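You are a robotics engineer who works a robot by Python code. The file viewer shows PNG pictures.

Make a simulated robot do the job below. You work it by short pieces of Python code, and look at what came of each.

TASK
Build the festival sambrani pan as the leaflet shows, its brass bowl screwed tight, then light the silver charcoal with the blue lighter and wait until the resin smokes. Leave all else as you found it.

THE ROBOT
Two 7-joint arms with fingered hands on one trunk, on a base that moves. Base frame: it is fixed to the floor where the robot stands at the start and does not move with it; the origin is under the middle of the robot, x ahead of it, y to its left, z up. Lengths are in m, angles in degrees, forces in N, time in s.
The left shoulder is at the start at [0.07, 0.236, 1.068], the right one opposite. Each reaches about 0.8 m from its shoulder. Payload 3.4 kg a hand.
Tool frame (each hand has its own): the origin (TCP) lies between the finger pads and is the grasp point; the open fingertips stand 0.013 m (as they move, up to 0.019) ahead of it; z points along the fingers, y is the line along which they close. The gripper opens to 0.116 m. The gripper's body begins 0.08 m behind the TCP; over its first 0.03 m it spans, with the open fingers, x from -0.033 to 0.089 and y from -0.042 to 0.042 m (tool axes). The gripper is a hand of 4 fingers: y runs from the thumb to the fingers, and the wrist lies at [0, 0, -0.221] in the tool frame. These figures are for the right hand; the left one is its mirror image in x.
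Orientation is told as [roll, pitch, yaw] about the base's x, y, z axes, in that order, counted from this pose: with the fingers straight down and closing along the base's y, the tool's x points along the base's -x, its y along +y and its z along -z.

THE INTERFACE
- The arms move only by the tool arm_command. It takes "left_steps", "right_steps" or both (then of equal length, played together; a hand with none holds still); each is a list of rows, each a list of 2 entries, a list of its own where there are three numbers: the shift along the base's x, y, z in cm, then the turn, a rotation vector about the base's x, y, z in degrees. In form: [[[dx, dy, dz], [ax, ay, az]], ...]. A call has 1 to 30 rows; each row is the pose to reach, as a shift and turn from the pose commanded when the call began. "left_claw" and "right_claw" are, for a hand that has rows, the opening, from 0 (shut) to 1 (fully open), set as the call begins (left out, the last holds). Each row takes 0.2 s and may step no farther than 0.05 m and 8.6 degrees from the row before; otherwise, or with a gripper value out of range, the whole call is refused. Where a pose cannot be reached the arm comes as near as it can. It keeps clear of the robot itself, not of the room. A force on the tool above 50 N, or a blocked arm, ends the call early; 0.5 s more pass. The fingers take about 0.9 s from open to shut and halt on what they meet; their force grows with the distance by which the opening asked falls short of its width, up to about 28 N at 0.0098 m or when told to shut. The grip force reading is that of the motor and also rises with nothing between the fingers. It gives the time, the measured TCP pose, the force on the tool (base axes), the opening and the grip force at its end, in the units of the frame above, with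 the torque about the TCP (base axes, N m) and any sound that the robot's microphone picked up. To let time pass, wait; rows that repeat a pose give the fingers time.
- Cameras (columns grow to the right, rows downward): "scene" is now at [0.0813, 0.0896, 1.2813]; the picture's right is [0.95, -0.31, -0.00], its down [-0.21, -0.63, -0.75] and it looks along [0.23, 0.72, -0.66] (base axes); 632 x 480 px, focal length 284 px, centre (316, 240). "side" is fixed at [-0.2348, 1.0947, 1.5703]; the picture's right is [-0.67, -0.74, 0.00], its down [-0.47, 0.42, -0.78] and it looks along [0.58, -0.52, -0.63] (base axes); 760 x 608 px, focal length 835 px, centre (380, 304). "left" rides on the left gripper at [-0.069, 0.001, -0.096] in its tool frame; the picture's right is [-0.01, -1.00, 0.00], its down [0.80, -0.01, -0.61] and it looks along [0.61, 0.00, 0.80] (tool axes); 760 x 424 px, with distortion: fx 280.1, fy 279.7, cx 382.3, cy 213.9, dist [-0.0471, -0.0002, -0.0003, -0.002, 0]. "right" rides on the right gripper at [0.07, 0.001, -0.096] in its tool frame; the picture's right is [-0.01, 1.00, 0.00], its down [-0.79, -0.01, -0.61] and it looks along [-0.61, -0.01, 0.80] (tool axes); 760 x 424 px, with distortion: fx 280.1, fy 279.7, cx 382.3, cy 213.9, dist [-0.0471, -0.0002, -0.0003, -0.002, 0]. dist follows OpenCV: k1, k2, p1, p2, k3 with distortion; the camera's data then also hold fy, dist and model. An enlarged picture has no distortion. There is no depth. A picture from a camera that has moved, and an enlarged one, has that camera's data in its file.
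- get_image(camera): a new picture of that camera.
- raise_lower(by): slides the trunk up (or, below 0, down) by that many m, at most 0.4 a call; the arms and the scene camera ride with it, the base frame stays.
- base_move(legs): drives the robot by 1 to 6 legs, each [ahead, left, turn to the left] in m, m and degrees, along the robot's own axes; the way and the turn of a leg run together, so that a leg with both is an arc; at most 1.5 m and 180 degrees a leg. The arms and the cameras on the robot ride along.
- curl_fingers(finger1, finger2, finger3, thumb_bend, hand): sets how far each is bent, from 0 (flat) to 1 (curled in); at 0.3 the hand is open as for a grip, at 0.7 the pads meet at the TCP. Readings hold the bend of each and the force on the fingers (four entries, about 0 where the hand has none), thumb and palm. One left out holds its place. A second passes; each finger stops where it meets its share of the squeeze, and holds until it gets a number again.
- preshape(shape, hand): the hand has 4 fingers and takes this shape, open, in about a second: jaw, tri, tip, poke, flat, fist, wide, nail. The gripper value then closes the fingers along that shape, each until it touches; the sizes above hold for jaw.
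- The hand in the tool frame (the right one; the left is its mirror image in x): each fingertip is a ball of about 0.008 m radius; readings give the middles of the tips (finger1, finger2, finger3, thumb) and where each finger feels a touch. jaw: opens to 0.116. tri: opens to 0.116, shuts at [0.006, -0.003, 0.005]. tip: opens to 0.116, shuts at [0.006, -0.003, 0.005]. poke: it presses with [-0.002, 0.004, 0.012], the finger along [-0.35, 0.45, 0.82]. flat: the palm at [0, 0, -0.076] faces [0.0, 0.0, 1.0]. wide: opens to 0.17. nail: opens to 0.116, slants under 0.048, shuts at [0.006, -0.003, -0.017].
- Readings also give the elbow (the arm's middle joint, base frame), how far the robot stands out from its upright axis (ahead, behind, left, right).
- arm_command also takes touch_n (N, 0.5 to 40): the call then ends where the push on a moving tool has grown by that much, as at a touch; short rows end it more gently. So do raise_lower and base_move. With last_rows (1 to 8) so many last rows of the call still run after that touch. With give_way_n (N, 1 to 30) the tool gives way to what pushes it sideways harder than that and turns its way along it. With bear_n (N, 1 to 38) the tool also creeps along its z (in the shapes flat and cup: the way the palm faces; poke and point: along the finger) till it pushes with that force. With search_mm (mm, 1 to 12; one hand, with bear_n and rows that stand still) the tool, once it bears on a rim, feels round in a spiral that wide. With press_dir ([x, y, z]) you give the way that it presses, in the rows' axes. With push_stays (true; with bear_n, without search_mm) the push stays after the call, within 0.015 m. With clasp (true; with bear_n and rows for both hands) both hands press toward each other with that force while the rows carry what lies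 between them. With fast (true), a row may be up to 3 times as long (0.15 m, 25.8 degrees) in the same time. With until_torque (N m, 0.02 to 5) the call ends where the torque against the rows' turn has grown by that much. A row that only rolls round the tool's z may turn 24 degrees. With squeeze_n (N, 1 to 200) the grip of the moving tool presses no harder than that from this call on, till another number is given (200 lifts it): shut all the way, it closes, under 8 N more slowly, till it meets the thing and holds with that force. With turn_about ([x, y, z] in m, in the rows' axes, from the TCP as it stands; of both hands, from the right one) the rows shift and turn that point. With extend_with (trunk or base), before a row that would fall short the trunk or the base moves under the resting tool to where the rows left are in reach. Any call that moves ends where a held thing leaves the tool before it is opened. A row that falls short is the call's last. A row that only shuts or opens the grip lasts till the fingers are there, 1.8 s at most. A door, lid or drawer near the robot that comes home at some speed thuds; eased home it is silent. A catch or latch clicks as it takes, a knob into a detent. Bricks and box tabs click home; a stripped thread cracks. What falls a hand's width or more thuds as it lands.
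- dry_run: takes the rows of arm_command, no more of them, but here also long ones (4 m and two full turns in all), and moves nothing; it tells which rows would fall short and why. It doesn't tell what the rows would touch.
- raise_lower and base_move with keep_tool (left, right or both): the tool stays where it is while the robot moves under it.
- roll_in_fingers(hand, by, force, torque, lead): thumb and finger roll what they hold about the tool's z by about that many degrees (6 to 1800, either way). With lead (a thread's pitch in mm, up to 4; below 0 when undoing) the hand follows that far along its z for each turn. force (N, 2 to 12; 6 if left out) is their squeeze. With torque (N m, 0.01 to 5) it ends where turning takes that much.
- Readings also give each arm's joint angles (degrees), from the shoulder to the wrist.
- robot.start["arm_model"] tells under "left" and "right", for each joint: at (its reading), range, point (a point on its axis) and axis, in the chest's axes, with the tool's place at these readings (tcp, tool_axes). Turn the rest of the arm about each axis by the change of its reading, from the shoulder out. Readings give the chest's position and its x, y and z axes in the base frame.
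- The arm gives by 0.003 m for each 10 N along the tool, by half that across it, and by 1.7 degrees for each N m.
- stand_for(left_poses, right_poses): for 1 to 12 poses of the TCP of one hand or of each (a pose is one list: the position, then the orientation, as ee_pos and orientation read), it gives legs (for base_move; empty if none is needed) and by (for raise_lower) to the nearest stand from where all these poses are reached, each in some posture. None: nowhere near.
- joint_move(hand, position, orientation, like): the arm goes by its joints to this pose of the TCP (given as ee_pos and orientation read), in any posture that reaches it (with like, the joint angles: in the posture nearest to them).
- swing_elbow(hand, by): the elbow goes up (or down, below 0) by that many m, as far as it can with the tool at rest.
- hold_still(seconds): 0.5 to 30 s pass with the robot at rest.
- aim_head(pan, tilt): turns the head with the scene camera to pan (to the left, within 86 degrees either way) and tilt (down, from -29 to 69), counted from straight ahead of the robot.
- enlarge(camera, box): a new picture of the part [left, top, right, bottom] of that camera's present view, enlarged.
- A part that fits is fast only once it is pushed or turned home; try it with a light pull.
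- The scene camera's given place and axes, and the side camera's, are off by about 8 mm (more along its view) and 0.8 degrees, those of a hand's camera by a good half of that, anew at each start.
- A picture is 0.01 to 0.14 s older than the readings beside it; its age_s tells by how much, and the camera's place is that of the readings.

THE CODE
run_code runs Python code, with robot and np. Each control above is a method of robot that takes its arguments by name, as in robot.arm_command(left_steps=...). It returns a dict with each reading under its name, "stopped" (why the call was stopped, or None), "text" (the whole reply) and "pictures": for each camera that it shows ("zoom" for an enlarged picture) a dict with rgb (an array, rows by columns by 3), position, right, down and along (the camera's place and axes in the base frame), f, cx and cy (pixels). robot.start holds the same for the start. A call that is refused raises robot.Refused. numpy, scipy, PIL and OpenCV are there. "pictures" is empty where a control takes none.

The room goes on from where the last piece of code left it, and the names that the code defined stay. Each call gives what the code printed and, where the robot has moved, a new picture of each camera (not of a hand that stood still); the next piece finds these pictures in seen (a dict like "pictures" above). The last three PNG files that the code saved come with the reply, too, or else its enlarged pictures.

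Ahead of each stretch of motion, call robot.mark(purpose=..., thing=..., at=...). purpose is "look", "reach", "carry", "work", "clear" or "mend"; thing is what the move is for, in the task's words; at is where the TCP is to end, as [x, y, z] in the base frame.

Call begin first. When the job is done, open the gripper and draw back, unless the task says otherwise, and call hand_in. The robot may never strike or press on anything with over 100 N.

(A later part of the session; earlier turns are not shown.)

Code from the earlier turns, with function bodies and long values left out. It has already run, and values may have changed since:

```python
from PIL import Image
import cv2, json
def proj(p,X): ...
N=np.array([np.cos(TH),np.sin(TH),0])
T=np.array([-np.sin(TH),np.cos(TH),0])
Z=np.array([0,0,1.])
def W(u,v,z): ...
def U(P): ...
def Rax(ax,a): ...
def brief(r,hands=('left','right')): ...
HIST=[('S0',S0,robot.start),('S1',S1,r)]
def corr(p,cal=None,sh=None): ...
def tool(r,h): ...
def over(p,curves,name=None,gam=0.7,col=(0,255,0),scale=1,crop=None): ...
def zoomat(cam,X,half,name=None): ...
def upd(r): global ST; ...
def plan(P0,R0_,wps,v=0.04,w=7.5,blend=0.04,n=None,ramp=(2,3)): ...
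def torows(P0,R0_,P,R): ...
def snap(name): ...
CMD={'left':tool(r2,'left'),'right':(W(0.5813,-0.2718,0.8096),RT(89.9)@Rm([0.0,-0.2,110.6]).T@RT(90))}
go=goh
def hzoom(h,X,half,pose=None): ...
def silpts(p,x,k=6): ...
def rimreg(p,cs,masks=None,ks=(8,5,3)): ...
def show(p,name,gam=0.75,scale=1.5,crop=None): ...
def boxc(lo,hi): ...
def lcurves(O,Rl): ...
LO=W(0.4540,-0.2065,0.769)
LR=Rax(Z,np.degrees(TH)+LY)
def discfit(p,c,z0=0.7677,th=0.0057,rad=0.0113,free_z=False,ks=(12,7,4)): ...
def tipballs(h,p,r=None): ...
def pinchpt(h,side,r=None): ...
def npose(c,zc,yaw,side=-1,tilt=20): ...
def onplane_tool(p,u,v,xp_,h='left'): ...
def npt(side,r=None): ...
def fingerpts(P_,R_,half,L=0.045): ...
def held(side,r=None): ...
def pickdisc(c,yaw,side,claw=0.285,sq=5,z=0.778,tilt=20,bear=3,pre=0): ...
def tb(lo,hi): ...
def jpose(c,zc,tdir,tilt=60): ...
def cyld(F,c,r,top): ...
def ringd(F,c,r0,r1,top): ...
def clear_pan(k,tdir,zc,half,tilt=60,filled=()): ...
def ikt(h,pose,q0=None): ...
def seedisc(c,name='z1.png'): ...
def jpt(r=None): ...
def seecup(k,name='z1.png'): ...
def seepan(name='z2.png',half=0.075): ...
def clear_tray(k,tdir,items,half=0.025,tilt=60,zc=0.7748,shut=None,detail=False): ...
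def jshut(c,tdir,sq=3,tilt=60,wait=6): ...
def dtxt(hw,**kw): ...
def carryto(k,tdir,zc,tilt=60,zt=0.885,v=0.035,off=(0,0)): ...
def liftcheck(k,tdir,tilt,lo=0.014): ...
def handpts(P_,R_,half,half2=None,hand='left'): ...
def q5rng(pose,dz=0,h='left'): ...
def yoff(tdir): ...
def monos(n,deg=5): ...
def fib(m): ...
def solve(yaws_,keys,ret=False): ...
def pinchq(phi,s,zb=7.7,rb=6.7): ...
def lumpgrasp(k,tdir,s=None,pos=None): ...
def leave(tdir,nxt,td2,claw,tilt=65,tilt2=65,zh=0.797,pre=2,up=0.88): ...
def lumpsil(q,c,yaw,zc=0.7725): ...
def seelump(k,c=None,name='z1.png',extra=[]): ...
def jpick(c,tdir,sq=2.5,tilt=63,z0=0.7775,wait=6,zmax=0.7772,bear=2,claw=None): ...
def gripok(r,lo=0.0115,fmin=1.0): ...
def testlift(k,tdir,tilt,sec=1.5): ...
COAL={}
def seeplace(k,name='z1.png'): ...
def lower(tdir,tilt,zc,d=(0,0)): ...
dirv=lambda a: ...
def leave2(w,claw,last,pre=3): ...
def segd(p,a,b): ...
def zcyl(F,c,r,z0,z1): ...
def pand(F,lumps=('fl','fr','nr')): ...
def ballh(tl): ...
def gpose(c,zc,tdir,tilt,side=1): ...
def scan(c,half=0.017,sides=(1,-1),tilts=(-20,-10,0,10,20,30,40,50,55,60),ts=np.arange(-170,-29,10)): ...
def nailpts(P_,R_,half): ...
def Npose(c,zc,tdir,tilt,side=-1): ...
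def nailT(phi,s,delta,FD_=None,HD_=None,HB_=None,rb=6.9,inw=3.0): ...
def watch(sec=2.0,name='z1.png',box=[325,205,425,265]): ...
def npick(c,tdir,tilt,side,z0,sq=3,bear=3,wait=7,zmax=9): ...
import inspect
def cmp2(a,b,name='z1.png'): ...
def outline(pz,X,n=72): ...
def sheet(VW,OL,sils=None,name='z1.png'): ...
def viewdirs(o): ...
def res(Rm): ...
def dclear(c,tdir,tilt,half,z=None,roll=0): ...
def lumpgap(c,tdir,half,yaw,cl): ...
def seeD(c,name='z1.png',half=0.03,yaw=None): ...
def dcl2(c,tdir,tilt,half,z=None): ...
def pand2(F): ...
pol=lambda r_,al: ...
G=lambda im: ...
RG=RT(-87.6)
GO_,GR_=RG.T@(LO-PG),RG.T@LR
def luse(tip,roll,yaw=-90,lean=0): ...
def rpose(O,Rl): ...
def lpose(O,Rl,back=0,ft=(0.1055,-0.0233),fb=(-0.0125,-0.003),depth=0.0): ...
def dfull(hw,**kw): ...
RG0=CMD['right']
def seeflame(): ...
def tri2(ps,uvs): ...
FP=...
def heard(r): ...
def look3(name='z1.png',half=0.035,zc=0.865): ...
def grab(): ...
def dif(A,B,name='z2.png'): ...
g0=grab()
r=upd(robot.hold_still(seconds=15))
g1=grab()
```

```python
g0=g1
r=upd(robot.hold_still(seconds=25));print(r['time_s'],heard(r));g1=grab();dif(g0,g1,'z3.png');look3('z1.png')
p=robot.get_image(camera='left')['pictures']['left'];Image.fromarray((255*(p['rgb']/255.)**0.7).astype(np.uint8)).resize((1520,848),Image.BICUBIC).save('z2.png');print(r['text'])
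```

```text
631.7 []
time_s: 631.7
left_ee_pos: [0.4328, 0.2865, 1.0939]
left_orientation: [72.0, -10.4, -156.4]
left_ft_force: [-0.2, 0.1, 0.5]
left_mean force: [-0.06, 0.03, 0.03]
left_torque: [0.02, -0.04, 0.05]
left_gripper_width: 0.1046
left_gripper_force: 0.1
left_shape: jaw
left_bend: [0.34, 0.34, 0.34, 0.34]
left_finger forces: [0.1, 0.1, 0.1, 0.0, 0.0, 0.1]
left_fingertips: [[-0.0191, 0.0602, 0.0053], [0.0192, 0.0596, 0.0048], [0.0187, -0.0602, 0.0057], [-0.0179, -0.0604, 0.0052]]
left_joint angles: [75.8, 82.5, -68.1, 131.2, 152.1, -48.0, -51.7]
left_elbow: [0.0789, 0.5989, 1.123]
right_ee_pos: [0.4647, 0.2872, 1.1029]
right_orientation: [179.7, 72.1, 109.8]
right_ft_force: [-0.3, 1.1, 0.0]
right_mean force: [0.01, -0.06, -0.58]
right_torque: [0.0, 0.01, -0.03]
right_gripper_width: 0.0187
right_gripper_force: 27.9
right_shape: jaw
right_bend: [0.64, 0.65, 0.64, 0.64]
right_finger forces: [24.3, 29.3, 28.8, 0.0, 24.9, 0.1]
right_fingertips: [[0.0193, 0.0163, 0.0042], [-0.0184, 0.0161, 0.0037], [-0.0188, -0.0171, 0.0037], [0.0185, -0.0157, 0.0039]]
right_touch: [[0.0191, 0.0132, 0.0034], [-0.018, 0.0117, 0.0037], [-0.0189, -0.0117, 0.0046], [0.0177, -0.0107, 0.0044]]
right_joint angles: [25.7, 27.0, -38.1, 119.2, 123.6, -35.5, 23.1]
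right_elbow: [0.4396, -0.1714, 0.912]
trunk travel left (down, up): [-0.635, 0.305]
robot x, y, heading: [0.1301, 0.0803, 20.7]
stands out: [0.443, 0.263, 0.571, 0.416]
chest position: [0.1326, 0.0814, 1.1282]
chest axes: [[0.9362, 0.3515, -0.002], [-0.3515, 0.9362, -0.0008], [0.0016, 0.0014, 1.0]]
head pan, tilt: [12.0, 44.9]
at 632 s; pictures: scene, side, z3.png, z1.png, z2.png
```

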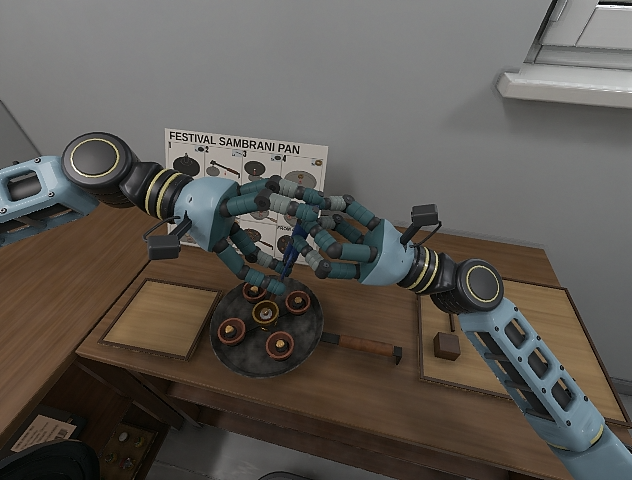

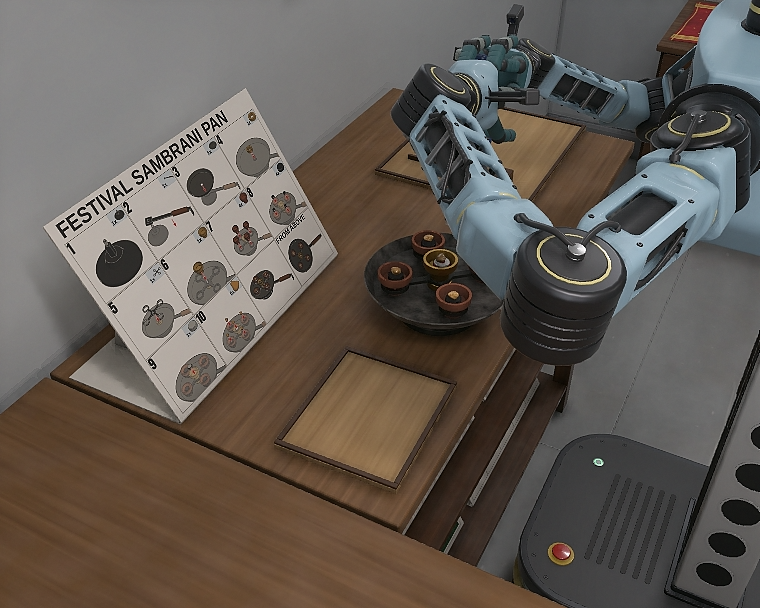

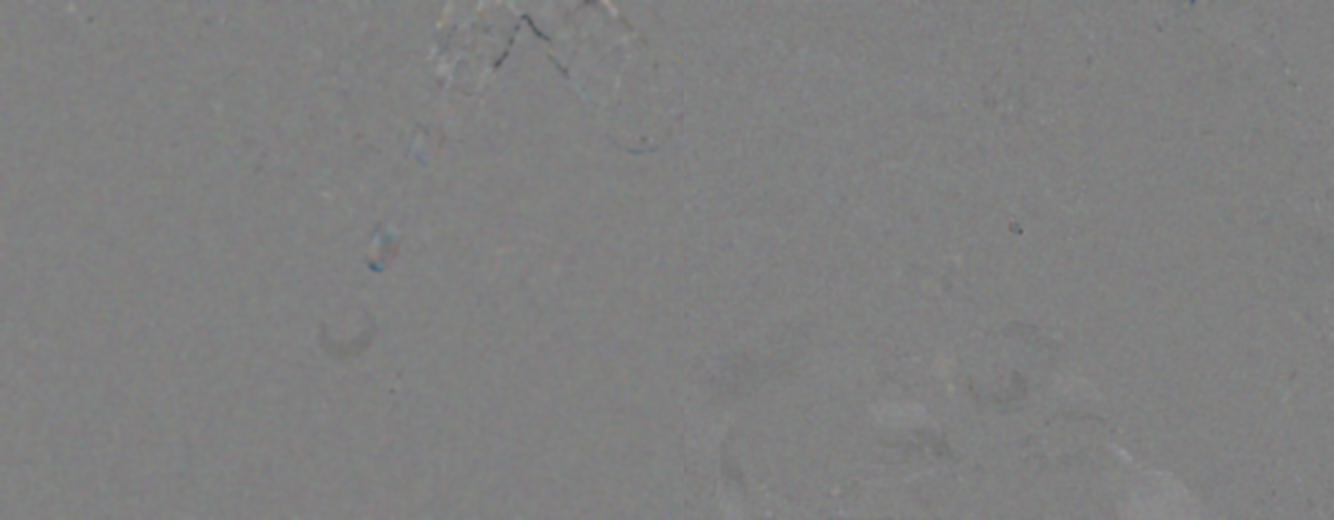

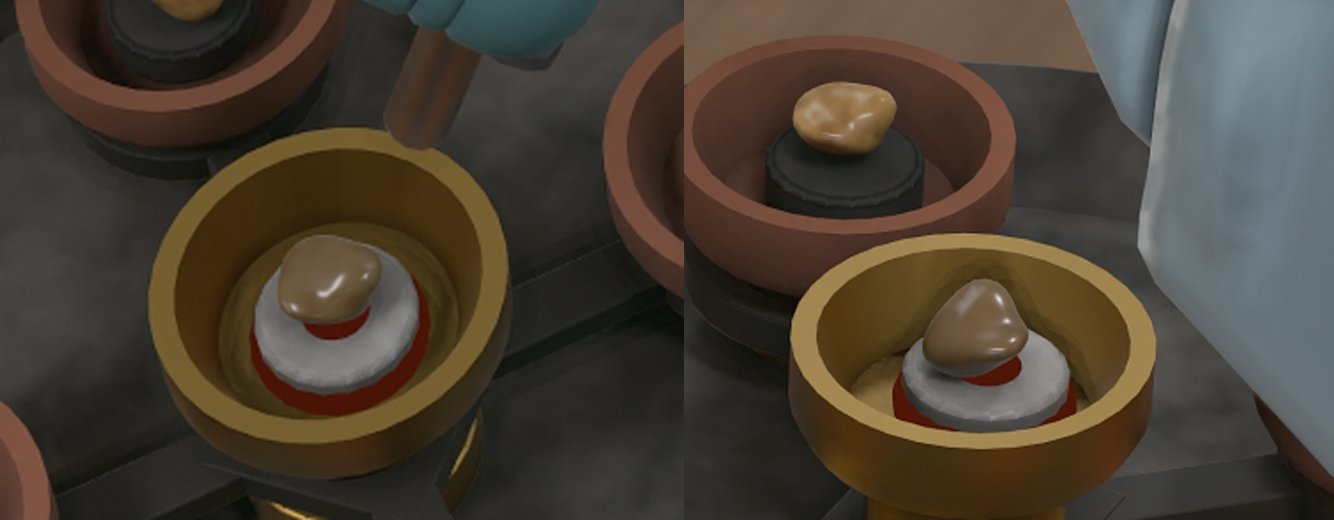

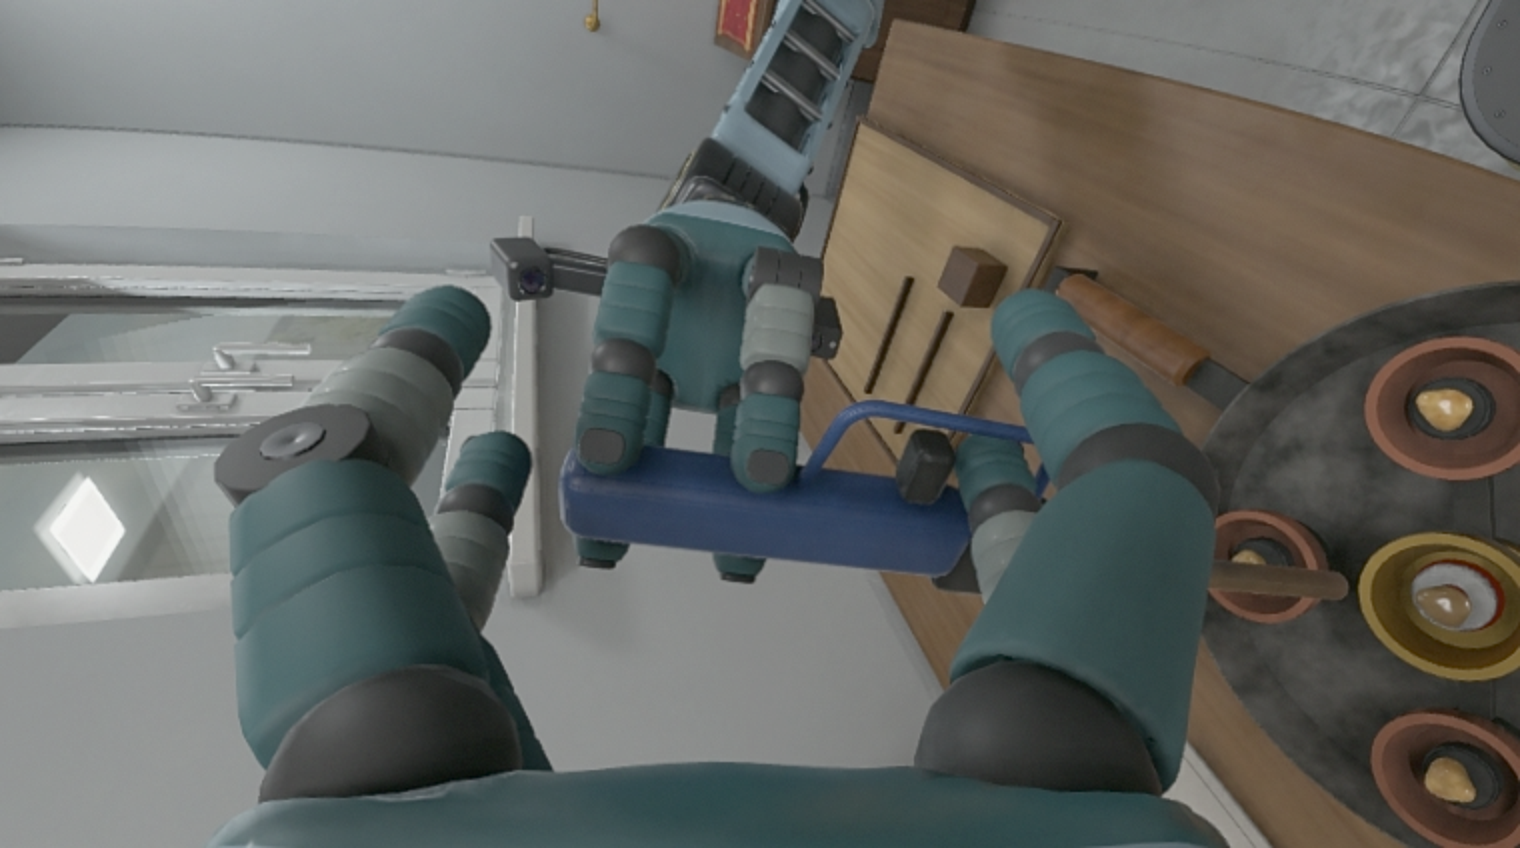

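```python
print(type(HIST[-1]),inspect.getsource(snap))
FP0=FP
p1=zoomat('scene',W(0.537,0.185,0.87),0.04);p2=zoomat('side',W(0.537,0.185,0.87),0.04)
dif([FP0[0]['rgb'],FP0[1]['rgb']],[p1['rgb'],p2['rgb']],'z1.png')
p=zoomat('side',W(0.537,0.19,1.05),0.25);Image.fromarray(p['rgb']).resize((1140,912),Image.BICUBIC).save('z2.png')
p=zoomat('side',W(0.5387,0.1929,0.865),0.018);Image.fromarray((255*(p['rgb']/255.)**0.7).astype(np.uint8)).save('z3.png')
```

```text
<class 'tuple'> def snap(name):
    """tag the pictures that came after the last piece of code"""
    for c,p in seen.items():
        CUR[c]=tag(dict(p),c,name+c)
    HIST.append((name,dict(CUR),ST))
at 632 s; pictures: z1.png, z2.png, z3.png
```

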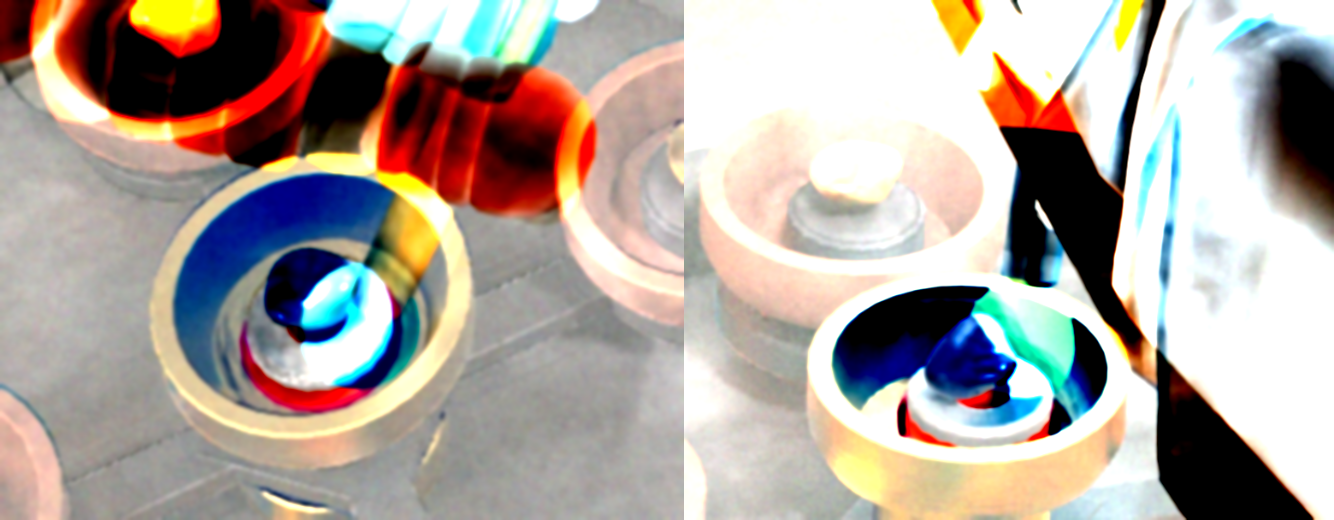

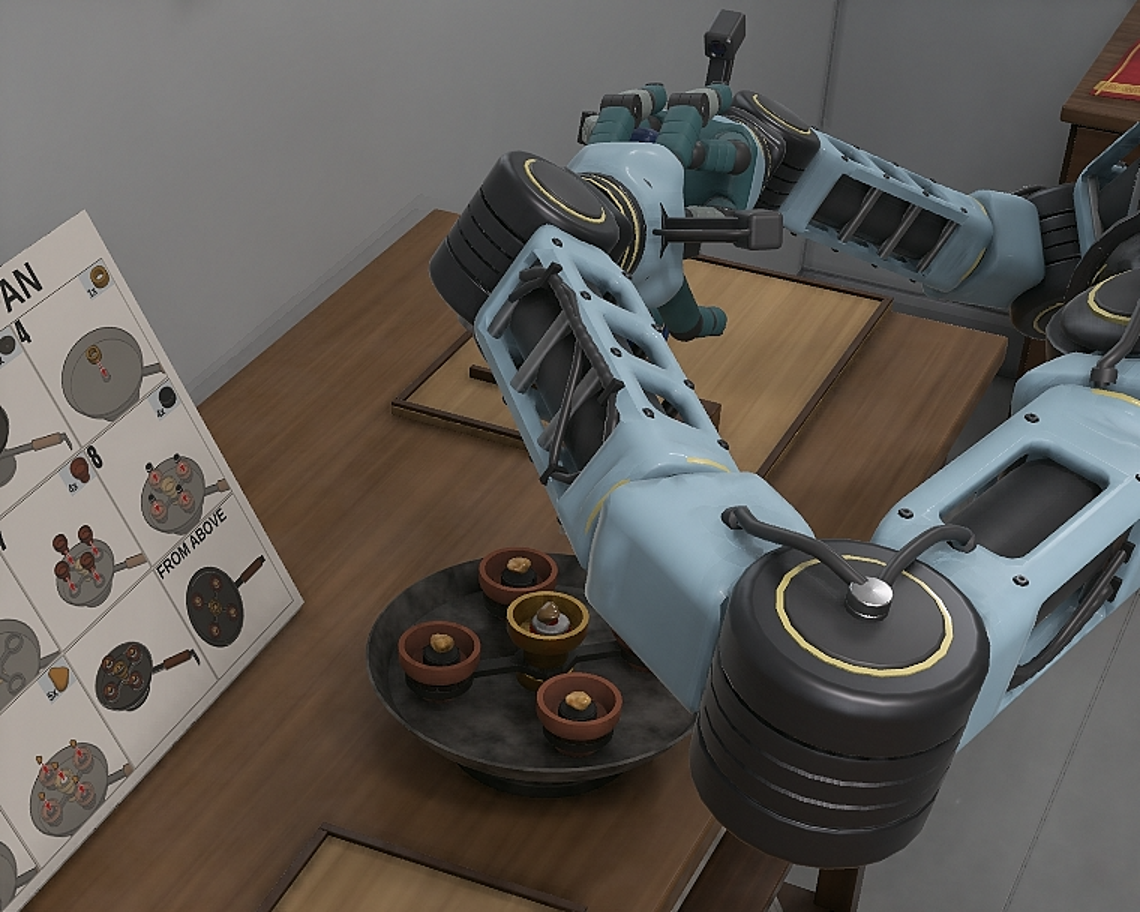

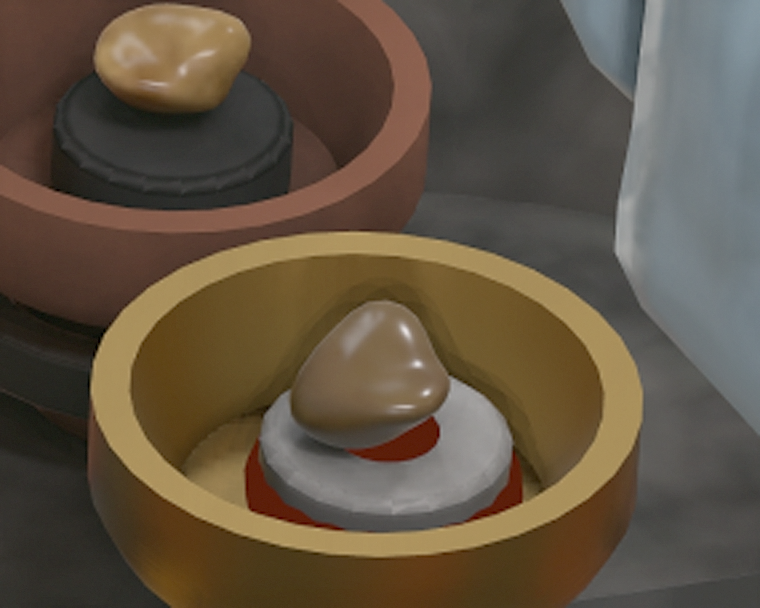

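```python
snap('S117')
Pl0,Rl0=CMD['left'];zl=Rl0[:,2]
wl=[(Pl0-0.05*zl,Rl0),(W(0.45,0.34,1.06),Rax(N,25)@Rl0)]
wr=[rpose(*luse((0.52,-0.02,0.915),72)),rpose(*luse((0.485,-0.28,0.878),25,yaw=-89)),(RG0[0]+0.05*Z,RG0[1]),(RG0[0]+0.007*Z,RG0[1])]
Pr,Rr=plan(*CMD['right'],wr,v=0.04,w=7,blend=0.035,ramp=(3,4));rowsr=torows(*CMD['right'],Pr,Rr)
Pl,Rl_=plan(*CMD['left'],wl,v=0.02,w=4,blend=0.015,ramp=(3,3));rowsl=torows(*CMD['left'],Pl,Rl_)
rowsr=[[[0,0,0],[0,0,0]]]*4+rowsr;n=max(len(rowsr),len(rowsl));rowsl=rowsl+[rowsl[-1]]*(n-len(rowsl))
print(n,[round(float(-(p-Pl0)@zl),3) for p in Pl[:6]],U(Rl_[-1][:,2]))
print([np.round(U(p+R@(GO_+GR_@np.array([0.2425,0,0]))),3).tolist() for p,R in zip(Pr,Rr)])
t=robot.dry_run(left_steps=rowsl,right_steps=rowsr)['text'];print(t[:300])
```

```text
26 [0.005, 0.017, 0.035, 0.053, 0.069, 0.084] [ 0.     -0.7314 -0.682 ]
[[0.536, 0.17, 0.901], [0.534, 0.148, 0.898], [0.531, 0.113, 0.897], [0.528, 0.075, 0.898], [0.524, 0.037, 0.901], [0.52, -0.002, 0.904], [0.516, -0.041, 0.904], [0.512, -0.081, 0.898], [0.507, -0.121, 0.889], [0.502, -0.16, 0.883], [0.497, -0.196, 0.879], [0.492, -0.231, 0.877], [0.487, -0.264, 0.877], [0.482, -0.296, 0.872], [0.479, -0.329, 0.861], [0.475, -0.361, 0.85], [0.471, -0.392, 0.84], [0.468, -0.421, 0.83], [0.465, -0.443, 0.822], [0.464, -0.449, 0.798], [0.464, -0.449, 0.783], [0.464, -0.449, 0.777]]
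every row is in reach
left fingertips at the last pose, as now bent (base frame): [[0.312, 0.428, 1.102], [0.345, 0.446, 1.097], [0.296, 0.513, 1.01], [0.264, 0.496, 1.015]]
right fingertips at the last pose, as now bent (base frame): [[0.517, -0.039, 0.778], [0.531, -0.074, 0.778], [0.5, -0.087, 0.
at 632 s; pictures: scene, side
```

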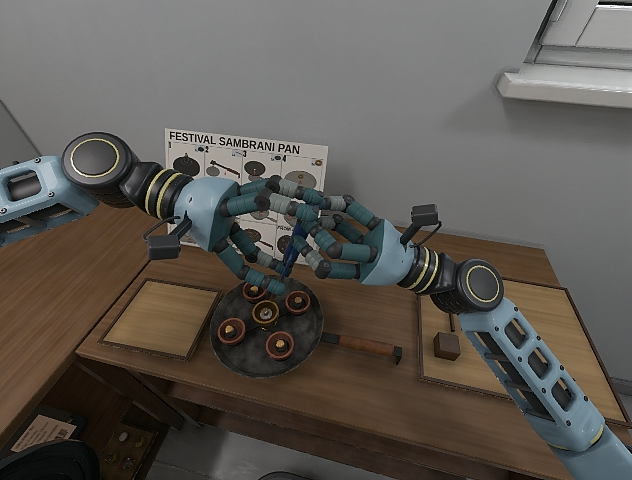

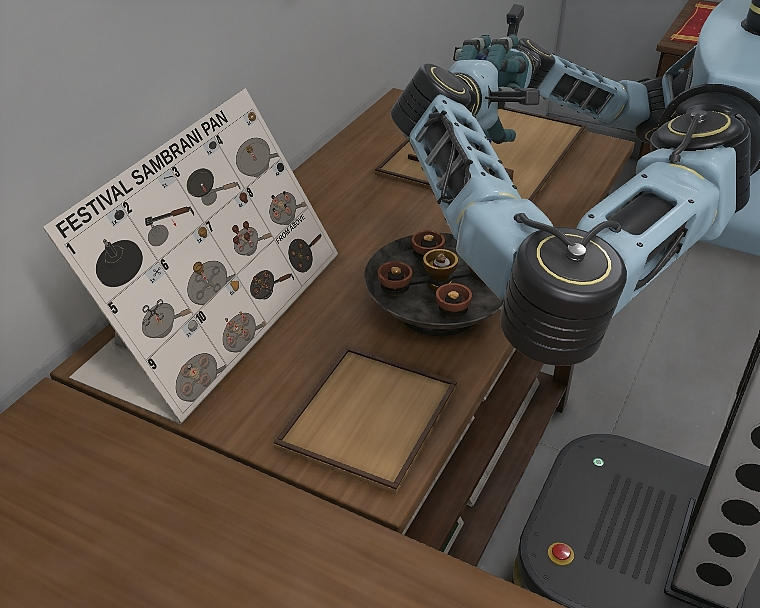

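```python
if t.startswith('every'):
    robot.mark(purpose='carry',thing='blue lighter back to its place',at=[float(a) for a in RG0[0]])
    r=upd(robot.arm_command(left_steps=rowsl,right_steps=rowsr));brief(r);print(heard(r))
    if r['stopped'] is None: CMD['left']=wl[-1];CMD['right']=wr[-1]
    else:
        for h in CMD: CMD[h]=tool(r,h)
    look3('z1.png',half=0.12,zc=0.93)
    pz=zoomat('side',LO+LR@np.array([0.1,0,0]),0.09);over(pz,lcurves(LO,LR),'z2.png',gam=0.6,scale=1.3)
```

```text
t 638.1 stopped: None base [0.1301, 0.0803, 20.7] chest z 1.1299
  left U [0.4506 0.3372 1.0597] rpy [46.6, -8.0, -152.0] F [-0.2, 0.0, 1.5] Tq [0.0, 0.04, 0.04] w 0.1046 gf 0.0 ff [0.1, 0.0, 0.1, 0.0, 0.0, 0.0] q [81.5, 110.4, -68.1, 120.5, 145.7, -88.7, -63.7]
  right U [ 0.4545 -0.2349  0.7824] rpy [0.1, 0.1, -67.0] F [-0.4, 0.3, -0.8] Tq [0.03, 0.0, -0.01] w 0.0186 gf 28.4 ff [25.1, 28.4, 28.8, 0.0, 24.5, 0.0] q [41.2, 80.6, -69.1, 137.0, 64.5, -76.9, 55.4]
  >> ["left joints allow a turn about the tool's z of: [110.0, -250.0]", "right joints allow a turn about the tool's z of: [110.0, -220.0]"]
[]
at 638 s; pictures: scene, right, left, side, z1.png, z2.png
```

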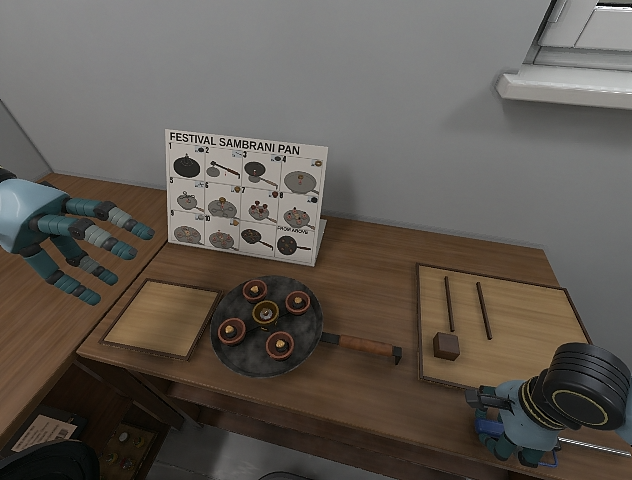

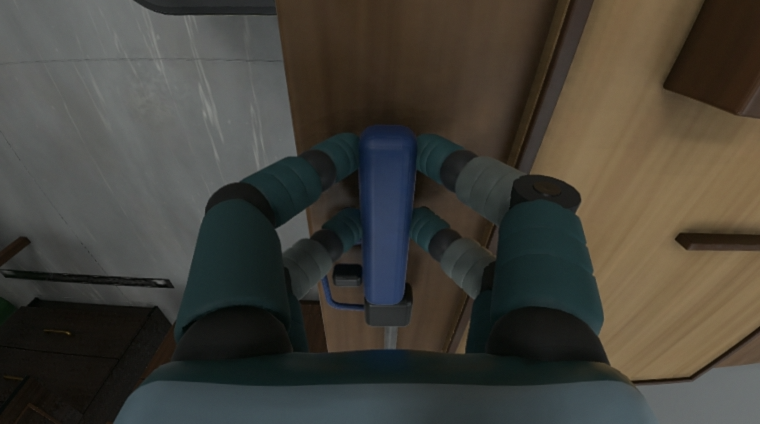

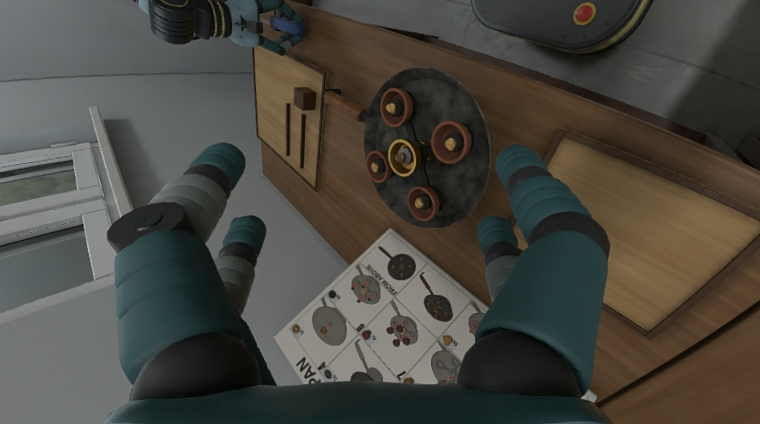

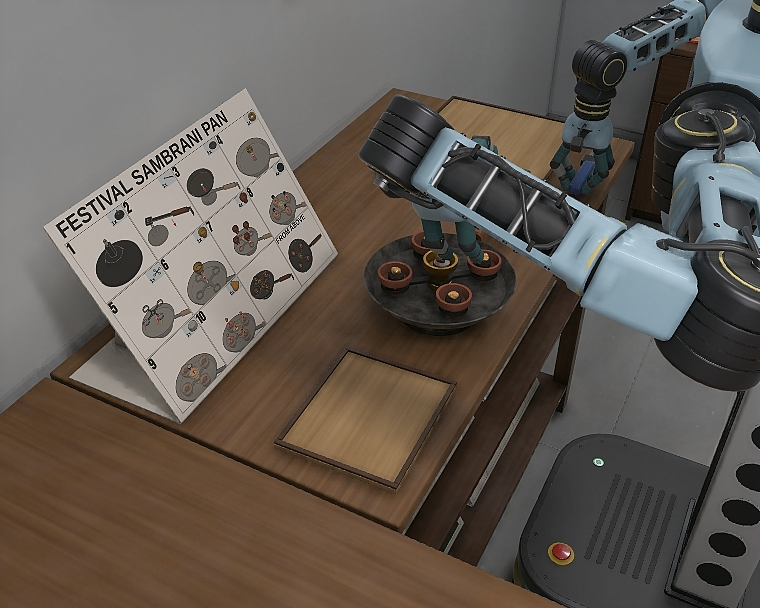

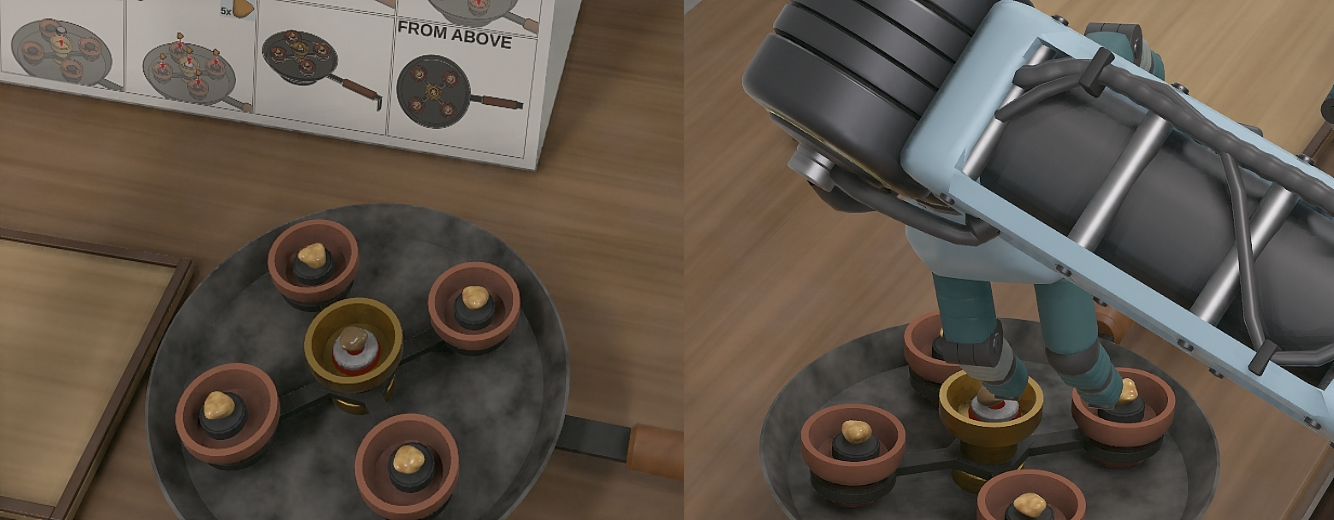

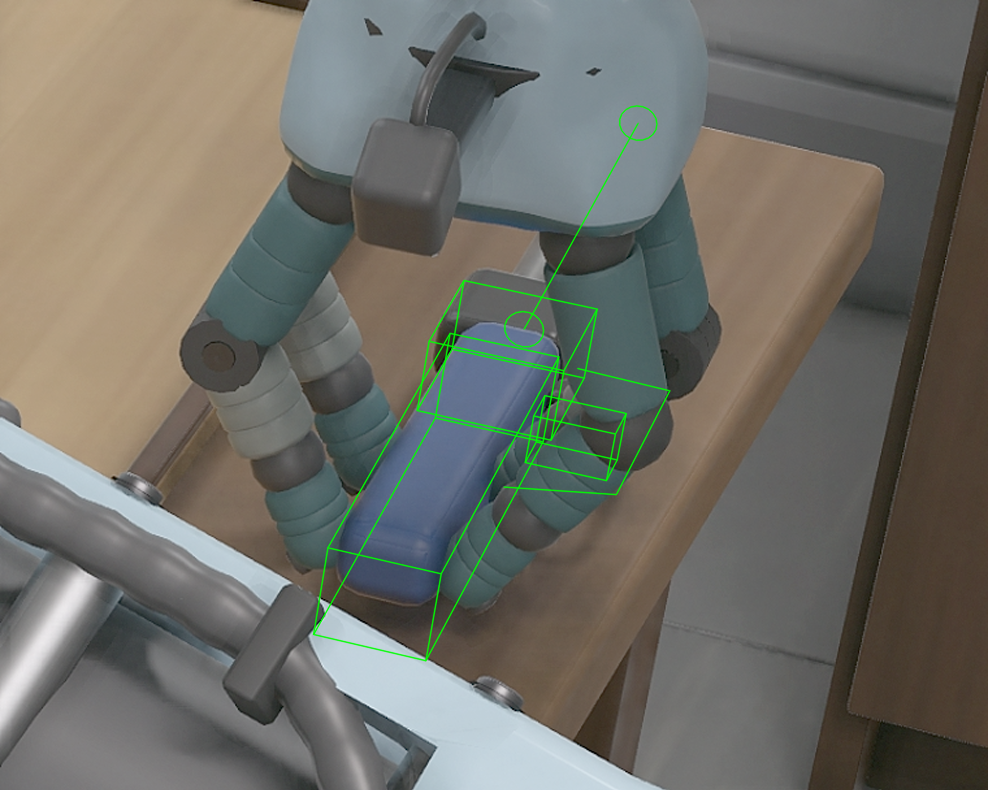

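```python
snap('S118')
r=go({'right':[(RG0[0]-0.004*Z-0.002*T,RG0[1])]},v=0.004,ramp=(1,1),opt=dict(touch_n=3));print(heard(r))
pz=hzoom('left',W(0.538,0.192,0.93),0.07);Image.fromarray((255*(pz['rgb']/255.)**0.7).astype(np.uint8)).resize((1520,848),Image.BICUBIC).save('z1.png')
pz=zoomat('scene',W(0.538,0.192,0.95),0.11);Image.fromarray((255*(pz['rgb']/255.)**0.7).astype(np.uint8)).resize((1264,960),Image.BICUBIC).save('z2.png')
```

```text
t 639.7 stopped: stopped in row 4 (right hand): the force on the tool changed by as much as was asked; the commanded pose now lies on the row's line, as far along as the tool got base [0.1301, 0.0803, 20.7] chest z 1.1299
  right U [ 0.4545 -0.2381  0.7748] rpy [0.1, 0.0, -67.0] F [-0.5, 0.5, -0.6] Tq [0.03, 0.05, 0.01] w 0.0186 gf 28.3 ff [25.0, 28.5, 28.9, 0.1, 24.5, 0.0] q [40.4, 80.4, -69.6, 136.2, 63.3, -76.0, 55.2]
  >> ["right joints allow a turn about the tool's z of: [110.0, -220.0]", "stopped in row 4 (right hand): the force on the tool changed by as much as was asked; the commanded pose now lies on the row's line, as far along as the tool got"]
   off mm [-0.7 -0.6  3. ] deg [ 0.  -0.1  0.1] tips [[0.0193, 0.0163, 0.0042], [-0.0184, 0.0161, 0.0037], [-0.0188, -0.0171, 0.0037], [0.0194, -0.0155, 0.0038]] touch [[0.0187, 0.0127, 0.0042], [-0.0177, 0.0119, 0.0045], [-0.0189, -0.0123, 0.0034], [0.0189, -0.0106, 0.0032]]
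[]
at 640 s; pictures: scene, right, side, z1.png, z2.png
```

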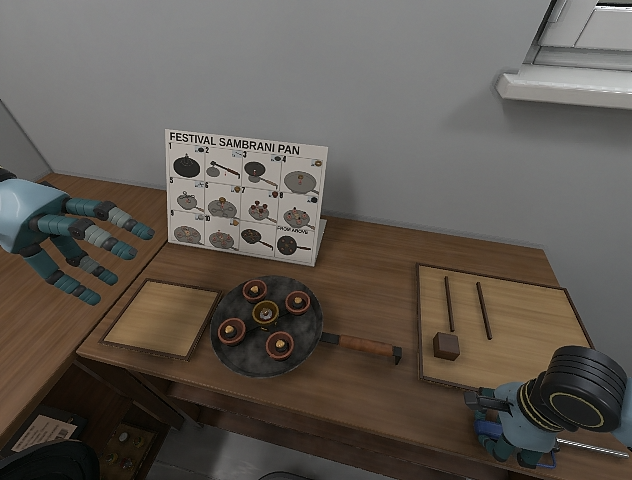

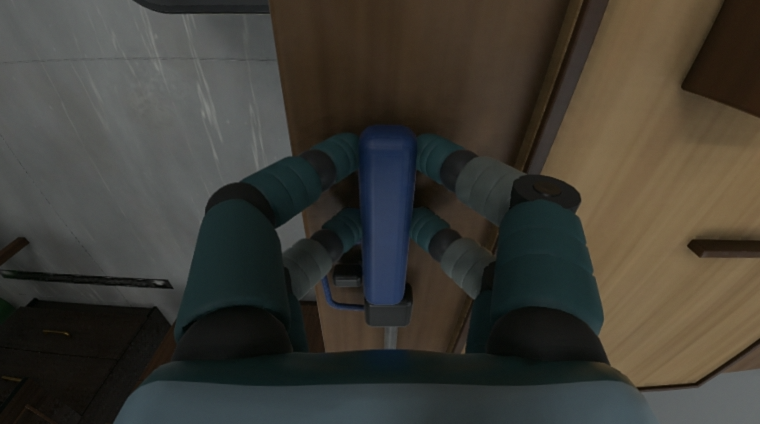

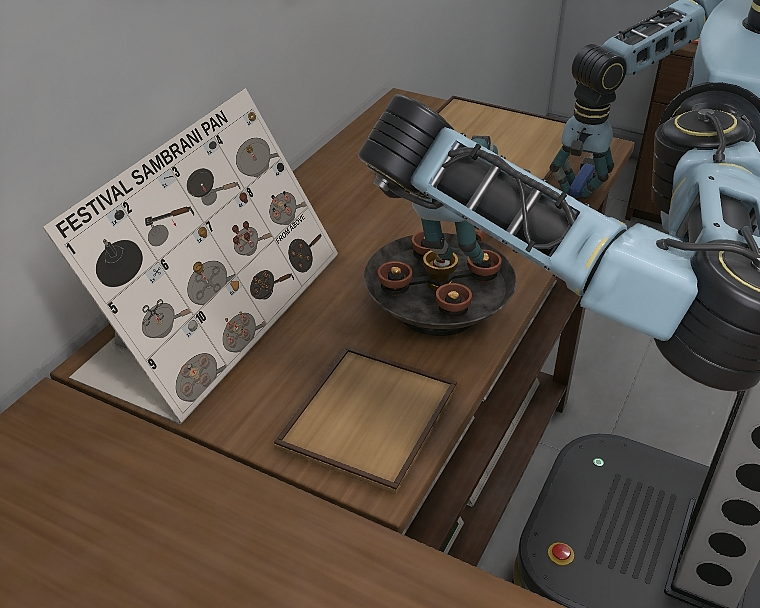

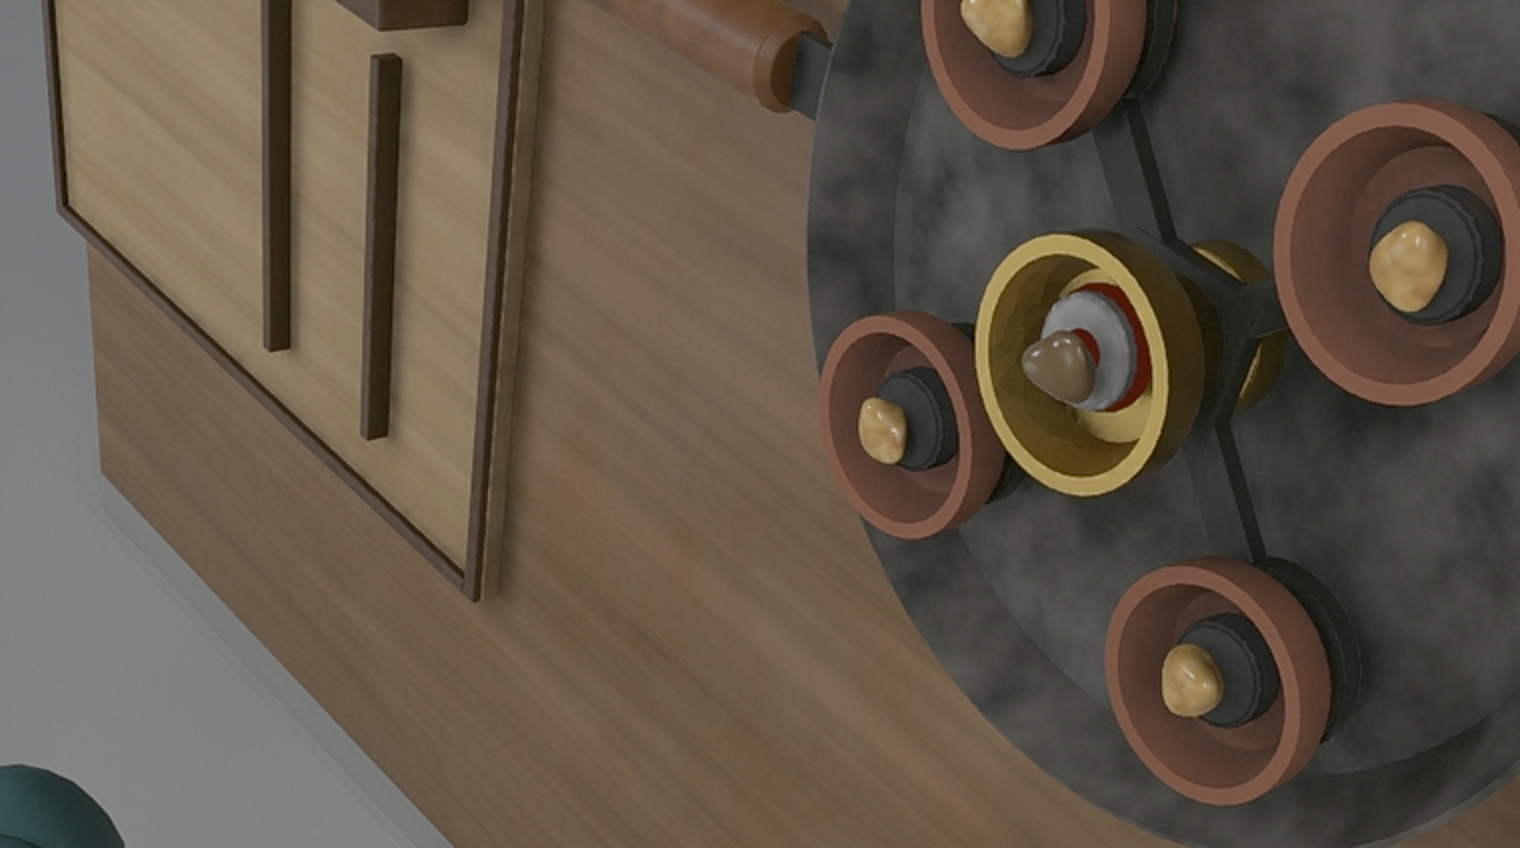

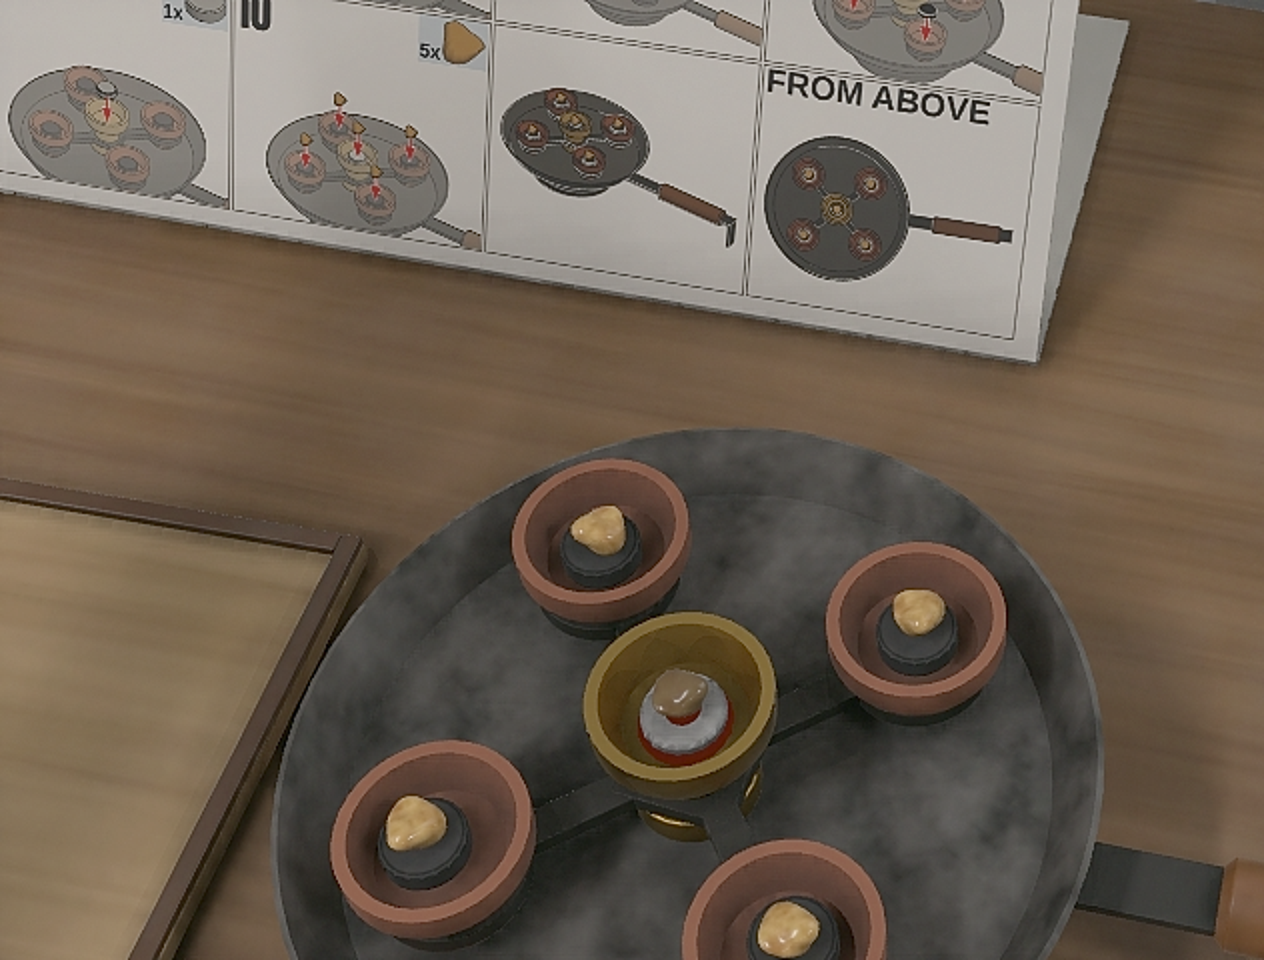

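```python
snap('S119')
P0_,Rr0=CMD['right'];w=[(P0_+0.05*Z,RG),(W(0.48,-0.235,0.90),RG)]
n,t=dfull({'right':w},v=0.03,blend=0.02);print(n,t)
robot.mark(purpose='clear',thing='blue lighter',at=[float(a) for a in w[-1][0]])
r=upd(robot.arm_command(right_steps=[[[0,0,0],[0,0,0]]],right_claw=0.36));brief(r,['right']);print(r['right_fingertips'],r.get('right_touch'))
if max(r['right_finger forces'])<1 and t.startswith('every'):
    r=go({'right':w},v=0.03,blend=0.02,ramp=(2.5,3));print(heard(r))
snap('S120')
def colours():
    p=zoomat('scene',W(0.538,0.192,0.86),0.06);q=corr(p);im=p['rgb'].astype(float);out={}
    for k,X in dict(resin=W(0.5387,0.1929,0.8555),other=W(*COAL['fr'],0.8445),silver=W(0.5305,0.1885,0.8483),ember=W(0.5265,0.1855,0.8445),bowl=W(0.5399+0.0163,0.1931+0.0163,0.8535)).items():
        u_,v_=np.round(proj(q,X)[0]).astype(int);h=6 if k in('resin','other') else 2;out[k]=np.round(np.median(im[v_-h:v_+h+1,u_-h:u_+h+1].reshape(-1,3),0),0).tolist()
    return out,p
c0_,p0_=colours();print(r['time_s'],c0_)
pz=zoomat('side',LO+LR@np.array([0.1,0,0]),0.09);over(pz,lcurves(LO,LR),'z2.png',gam=0.6,scale=1.3)
```

```text
7 every row is in reach
t 640.8 stopped: None base [0.1301, 0.0803, 20.7] chest z 1.1299
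  right U [ 0.4545 -0.2381  0.7744] rpy [0.1, 0.0, -67.0] F [0.1, 0.0, 0.4] Tq [0.01, 0.0, 0.01] w 0.0453 gf 0.0 ff [0.0, 0.0, 0.0, 0.0, 0.0, 0.1] q [40.3, 80.4, -69.7, 136.1, 63.3, -75.9, 55.2]
  >> ["right joints allow a turn about the tool's z of: [110.0, -220.0]"]
[[0.0185, 0.0283, 0.0042], [-0.0198, 0.0283, 0.0042], [-0.0191, -0.0292, 0.0045], [0.0185, -0.0305, 0.0036]] None
t 642.8 stopped: None base [0.1301, 0.0802, 20.7] chest z 1.1299
  right U [ 0.4802 -0.2363  0.8991] rpy [0.1, 0.0, -67.0] F [-0.7, -0.2, 1.5] Tq [-0.03, -0.03, 0.0] w 0.0431 gf 0.0 ff [0.1, 0.0, 0.0, 0.0, 0.0, 0.0] q [54.0, 80.5, -55.0, 138.6, 85.7, -93.6, 53.7]
  >> ["right joints allow a turn about the tool's z of: [110.0, -220.0]"]
   off mm [ 0.2 -1.3 -0.9] deg [ 0.  -0.1  0.1] tips [[0.0185, 0.0283, 0.0042], [-0.0198, 0.0283, 0.0042], [-0.0191, -0.0292, 0.0045], [0.0179, -0.0293, 0.0046]] touch None
[]
642.8 {'resin': [85.0, 67.0, 46.0], 'other': [157.0, 121.0, 68.0], 'silver': [103.0, 101.0, 98.0], 'ember': [54.0, 11.0, 1.0], 'bowl': [97.0, 74.0, 32.0]}
at 643 s; pictures: scene, right, side, z2.png
```

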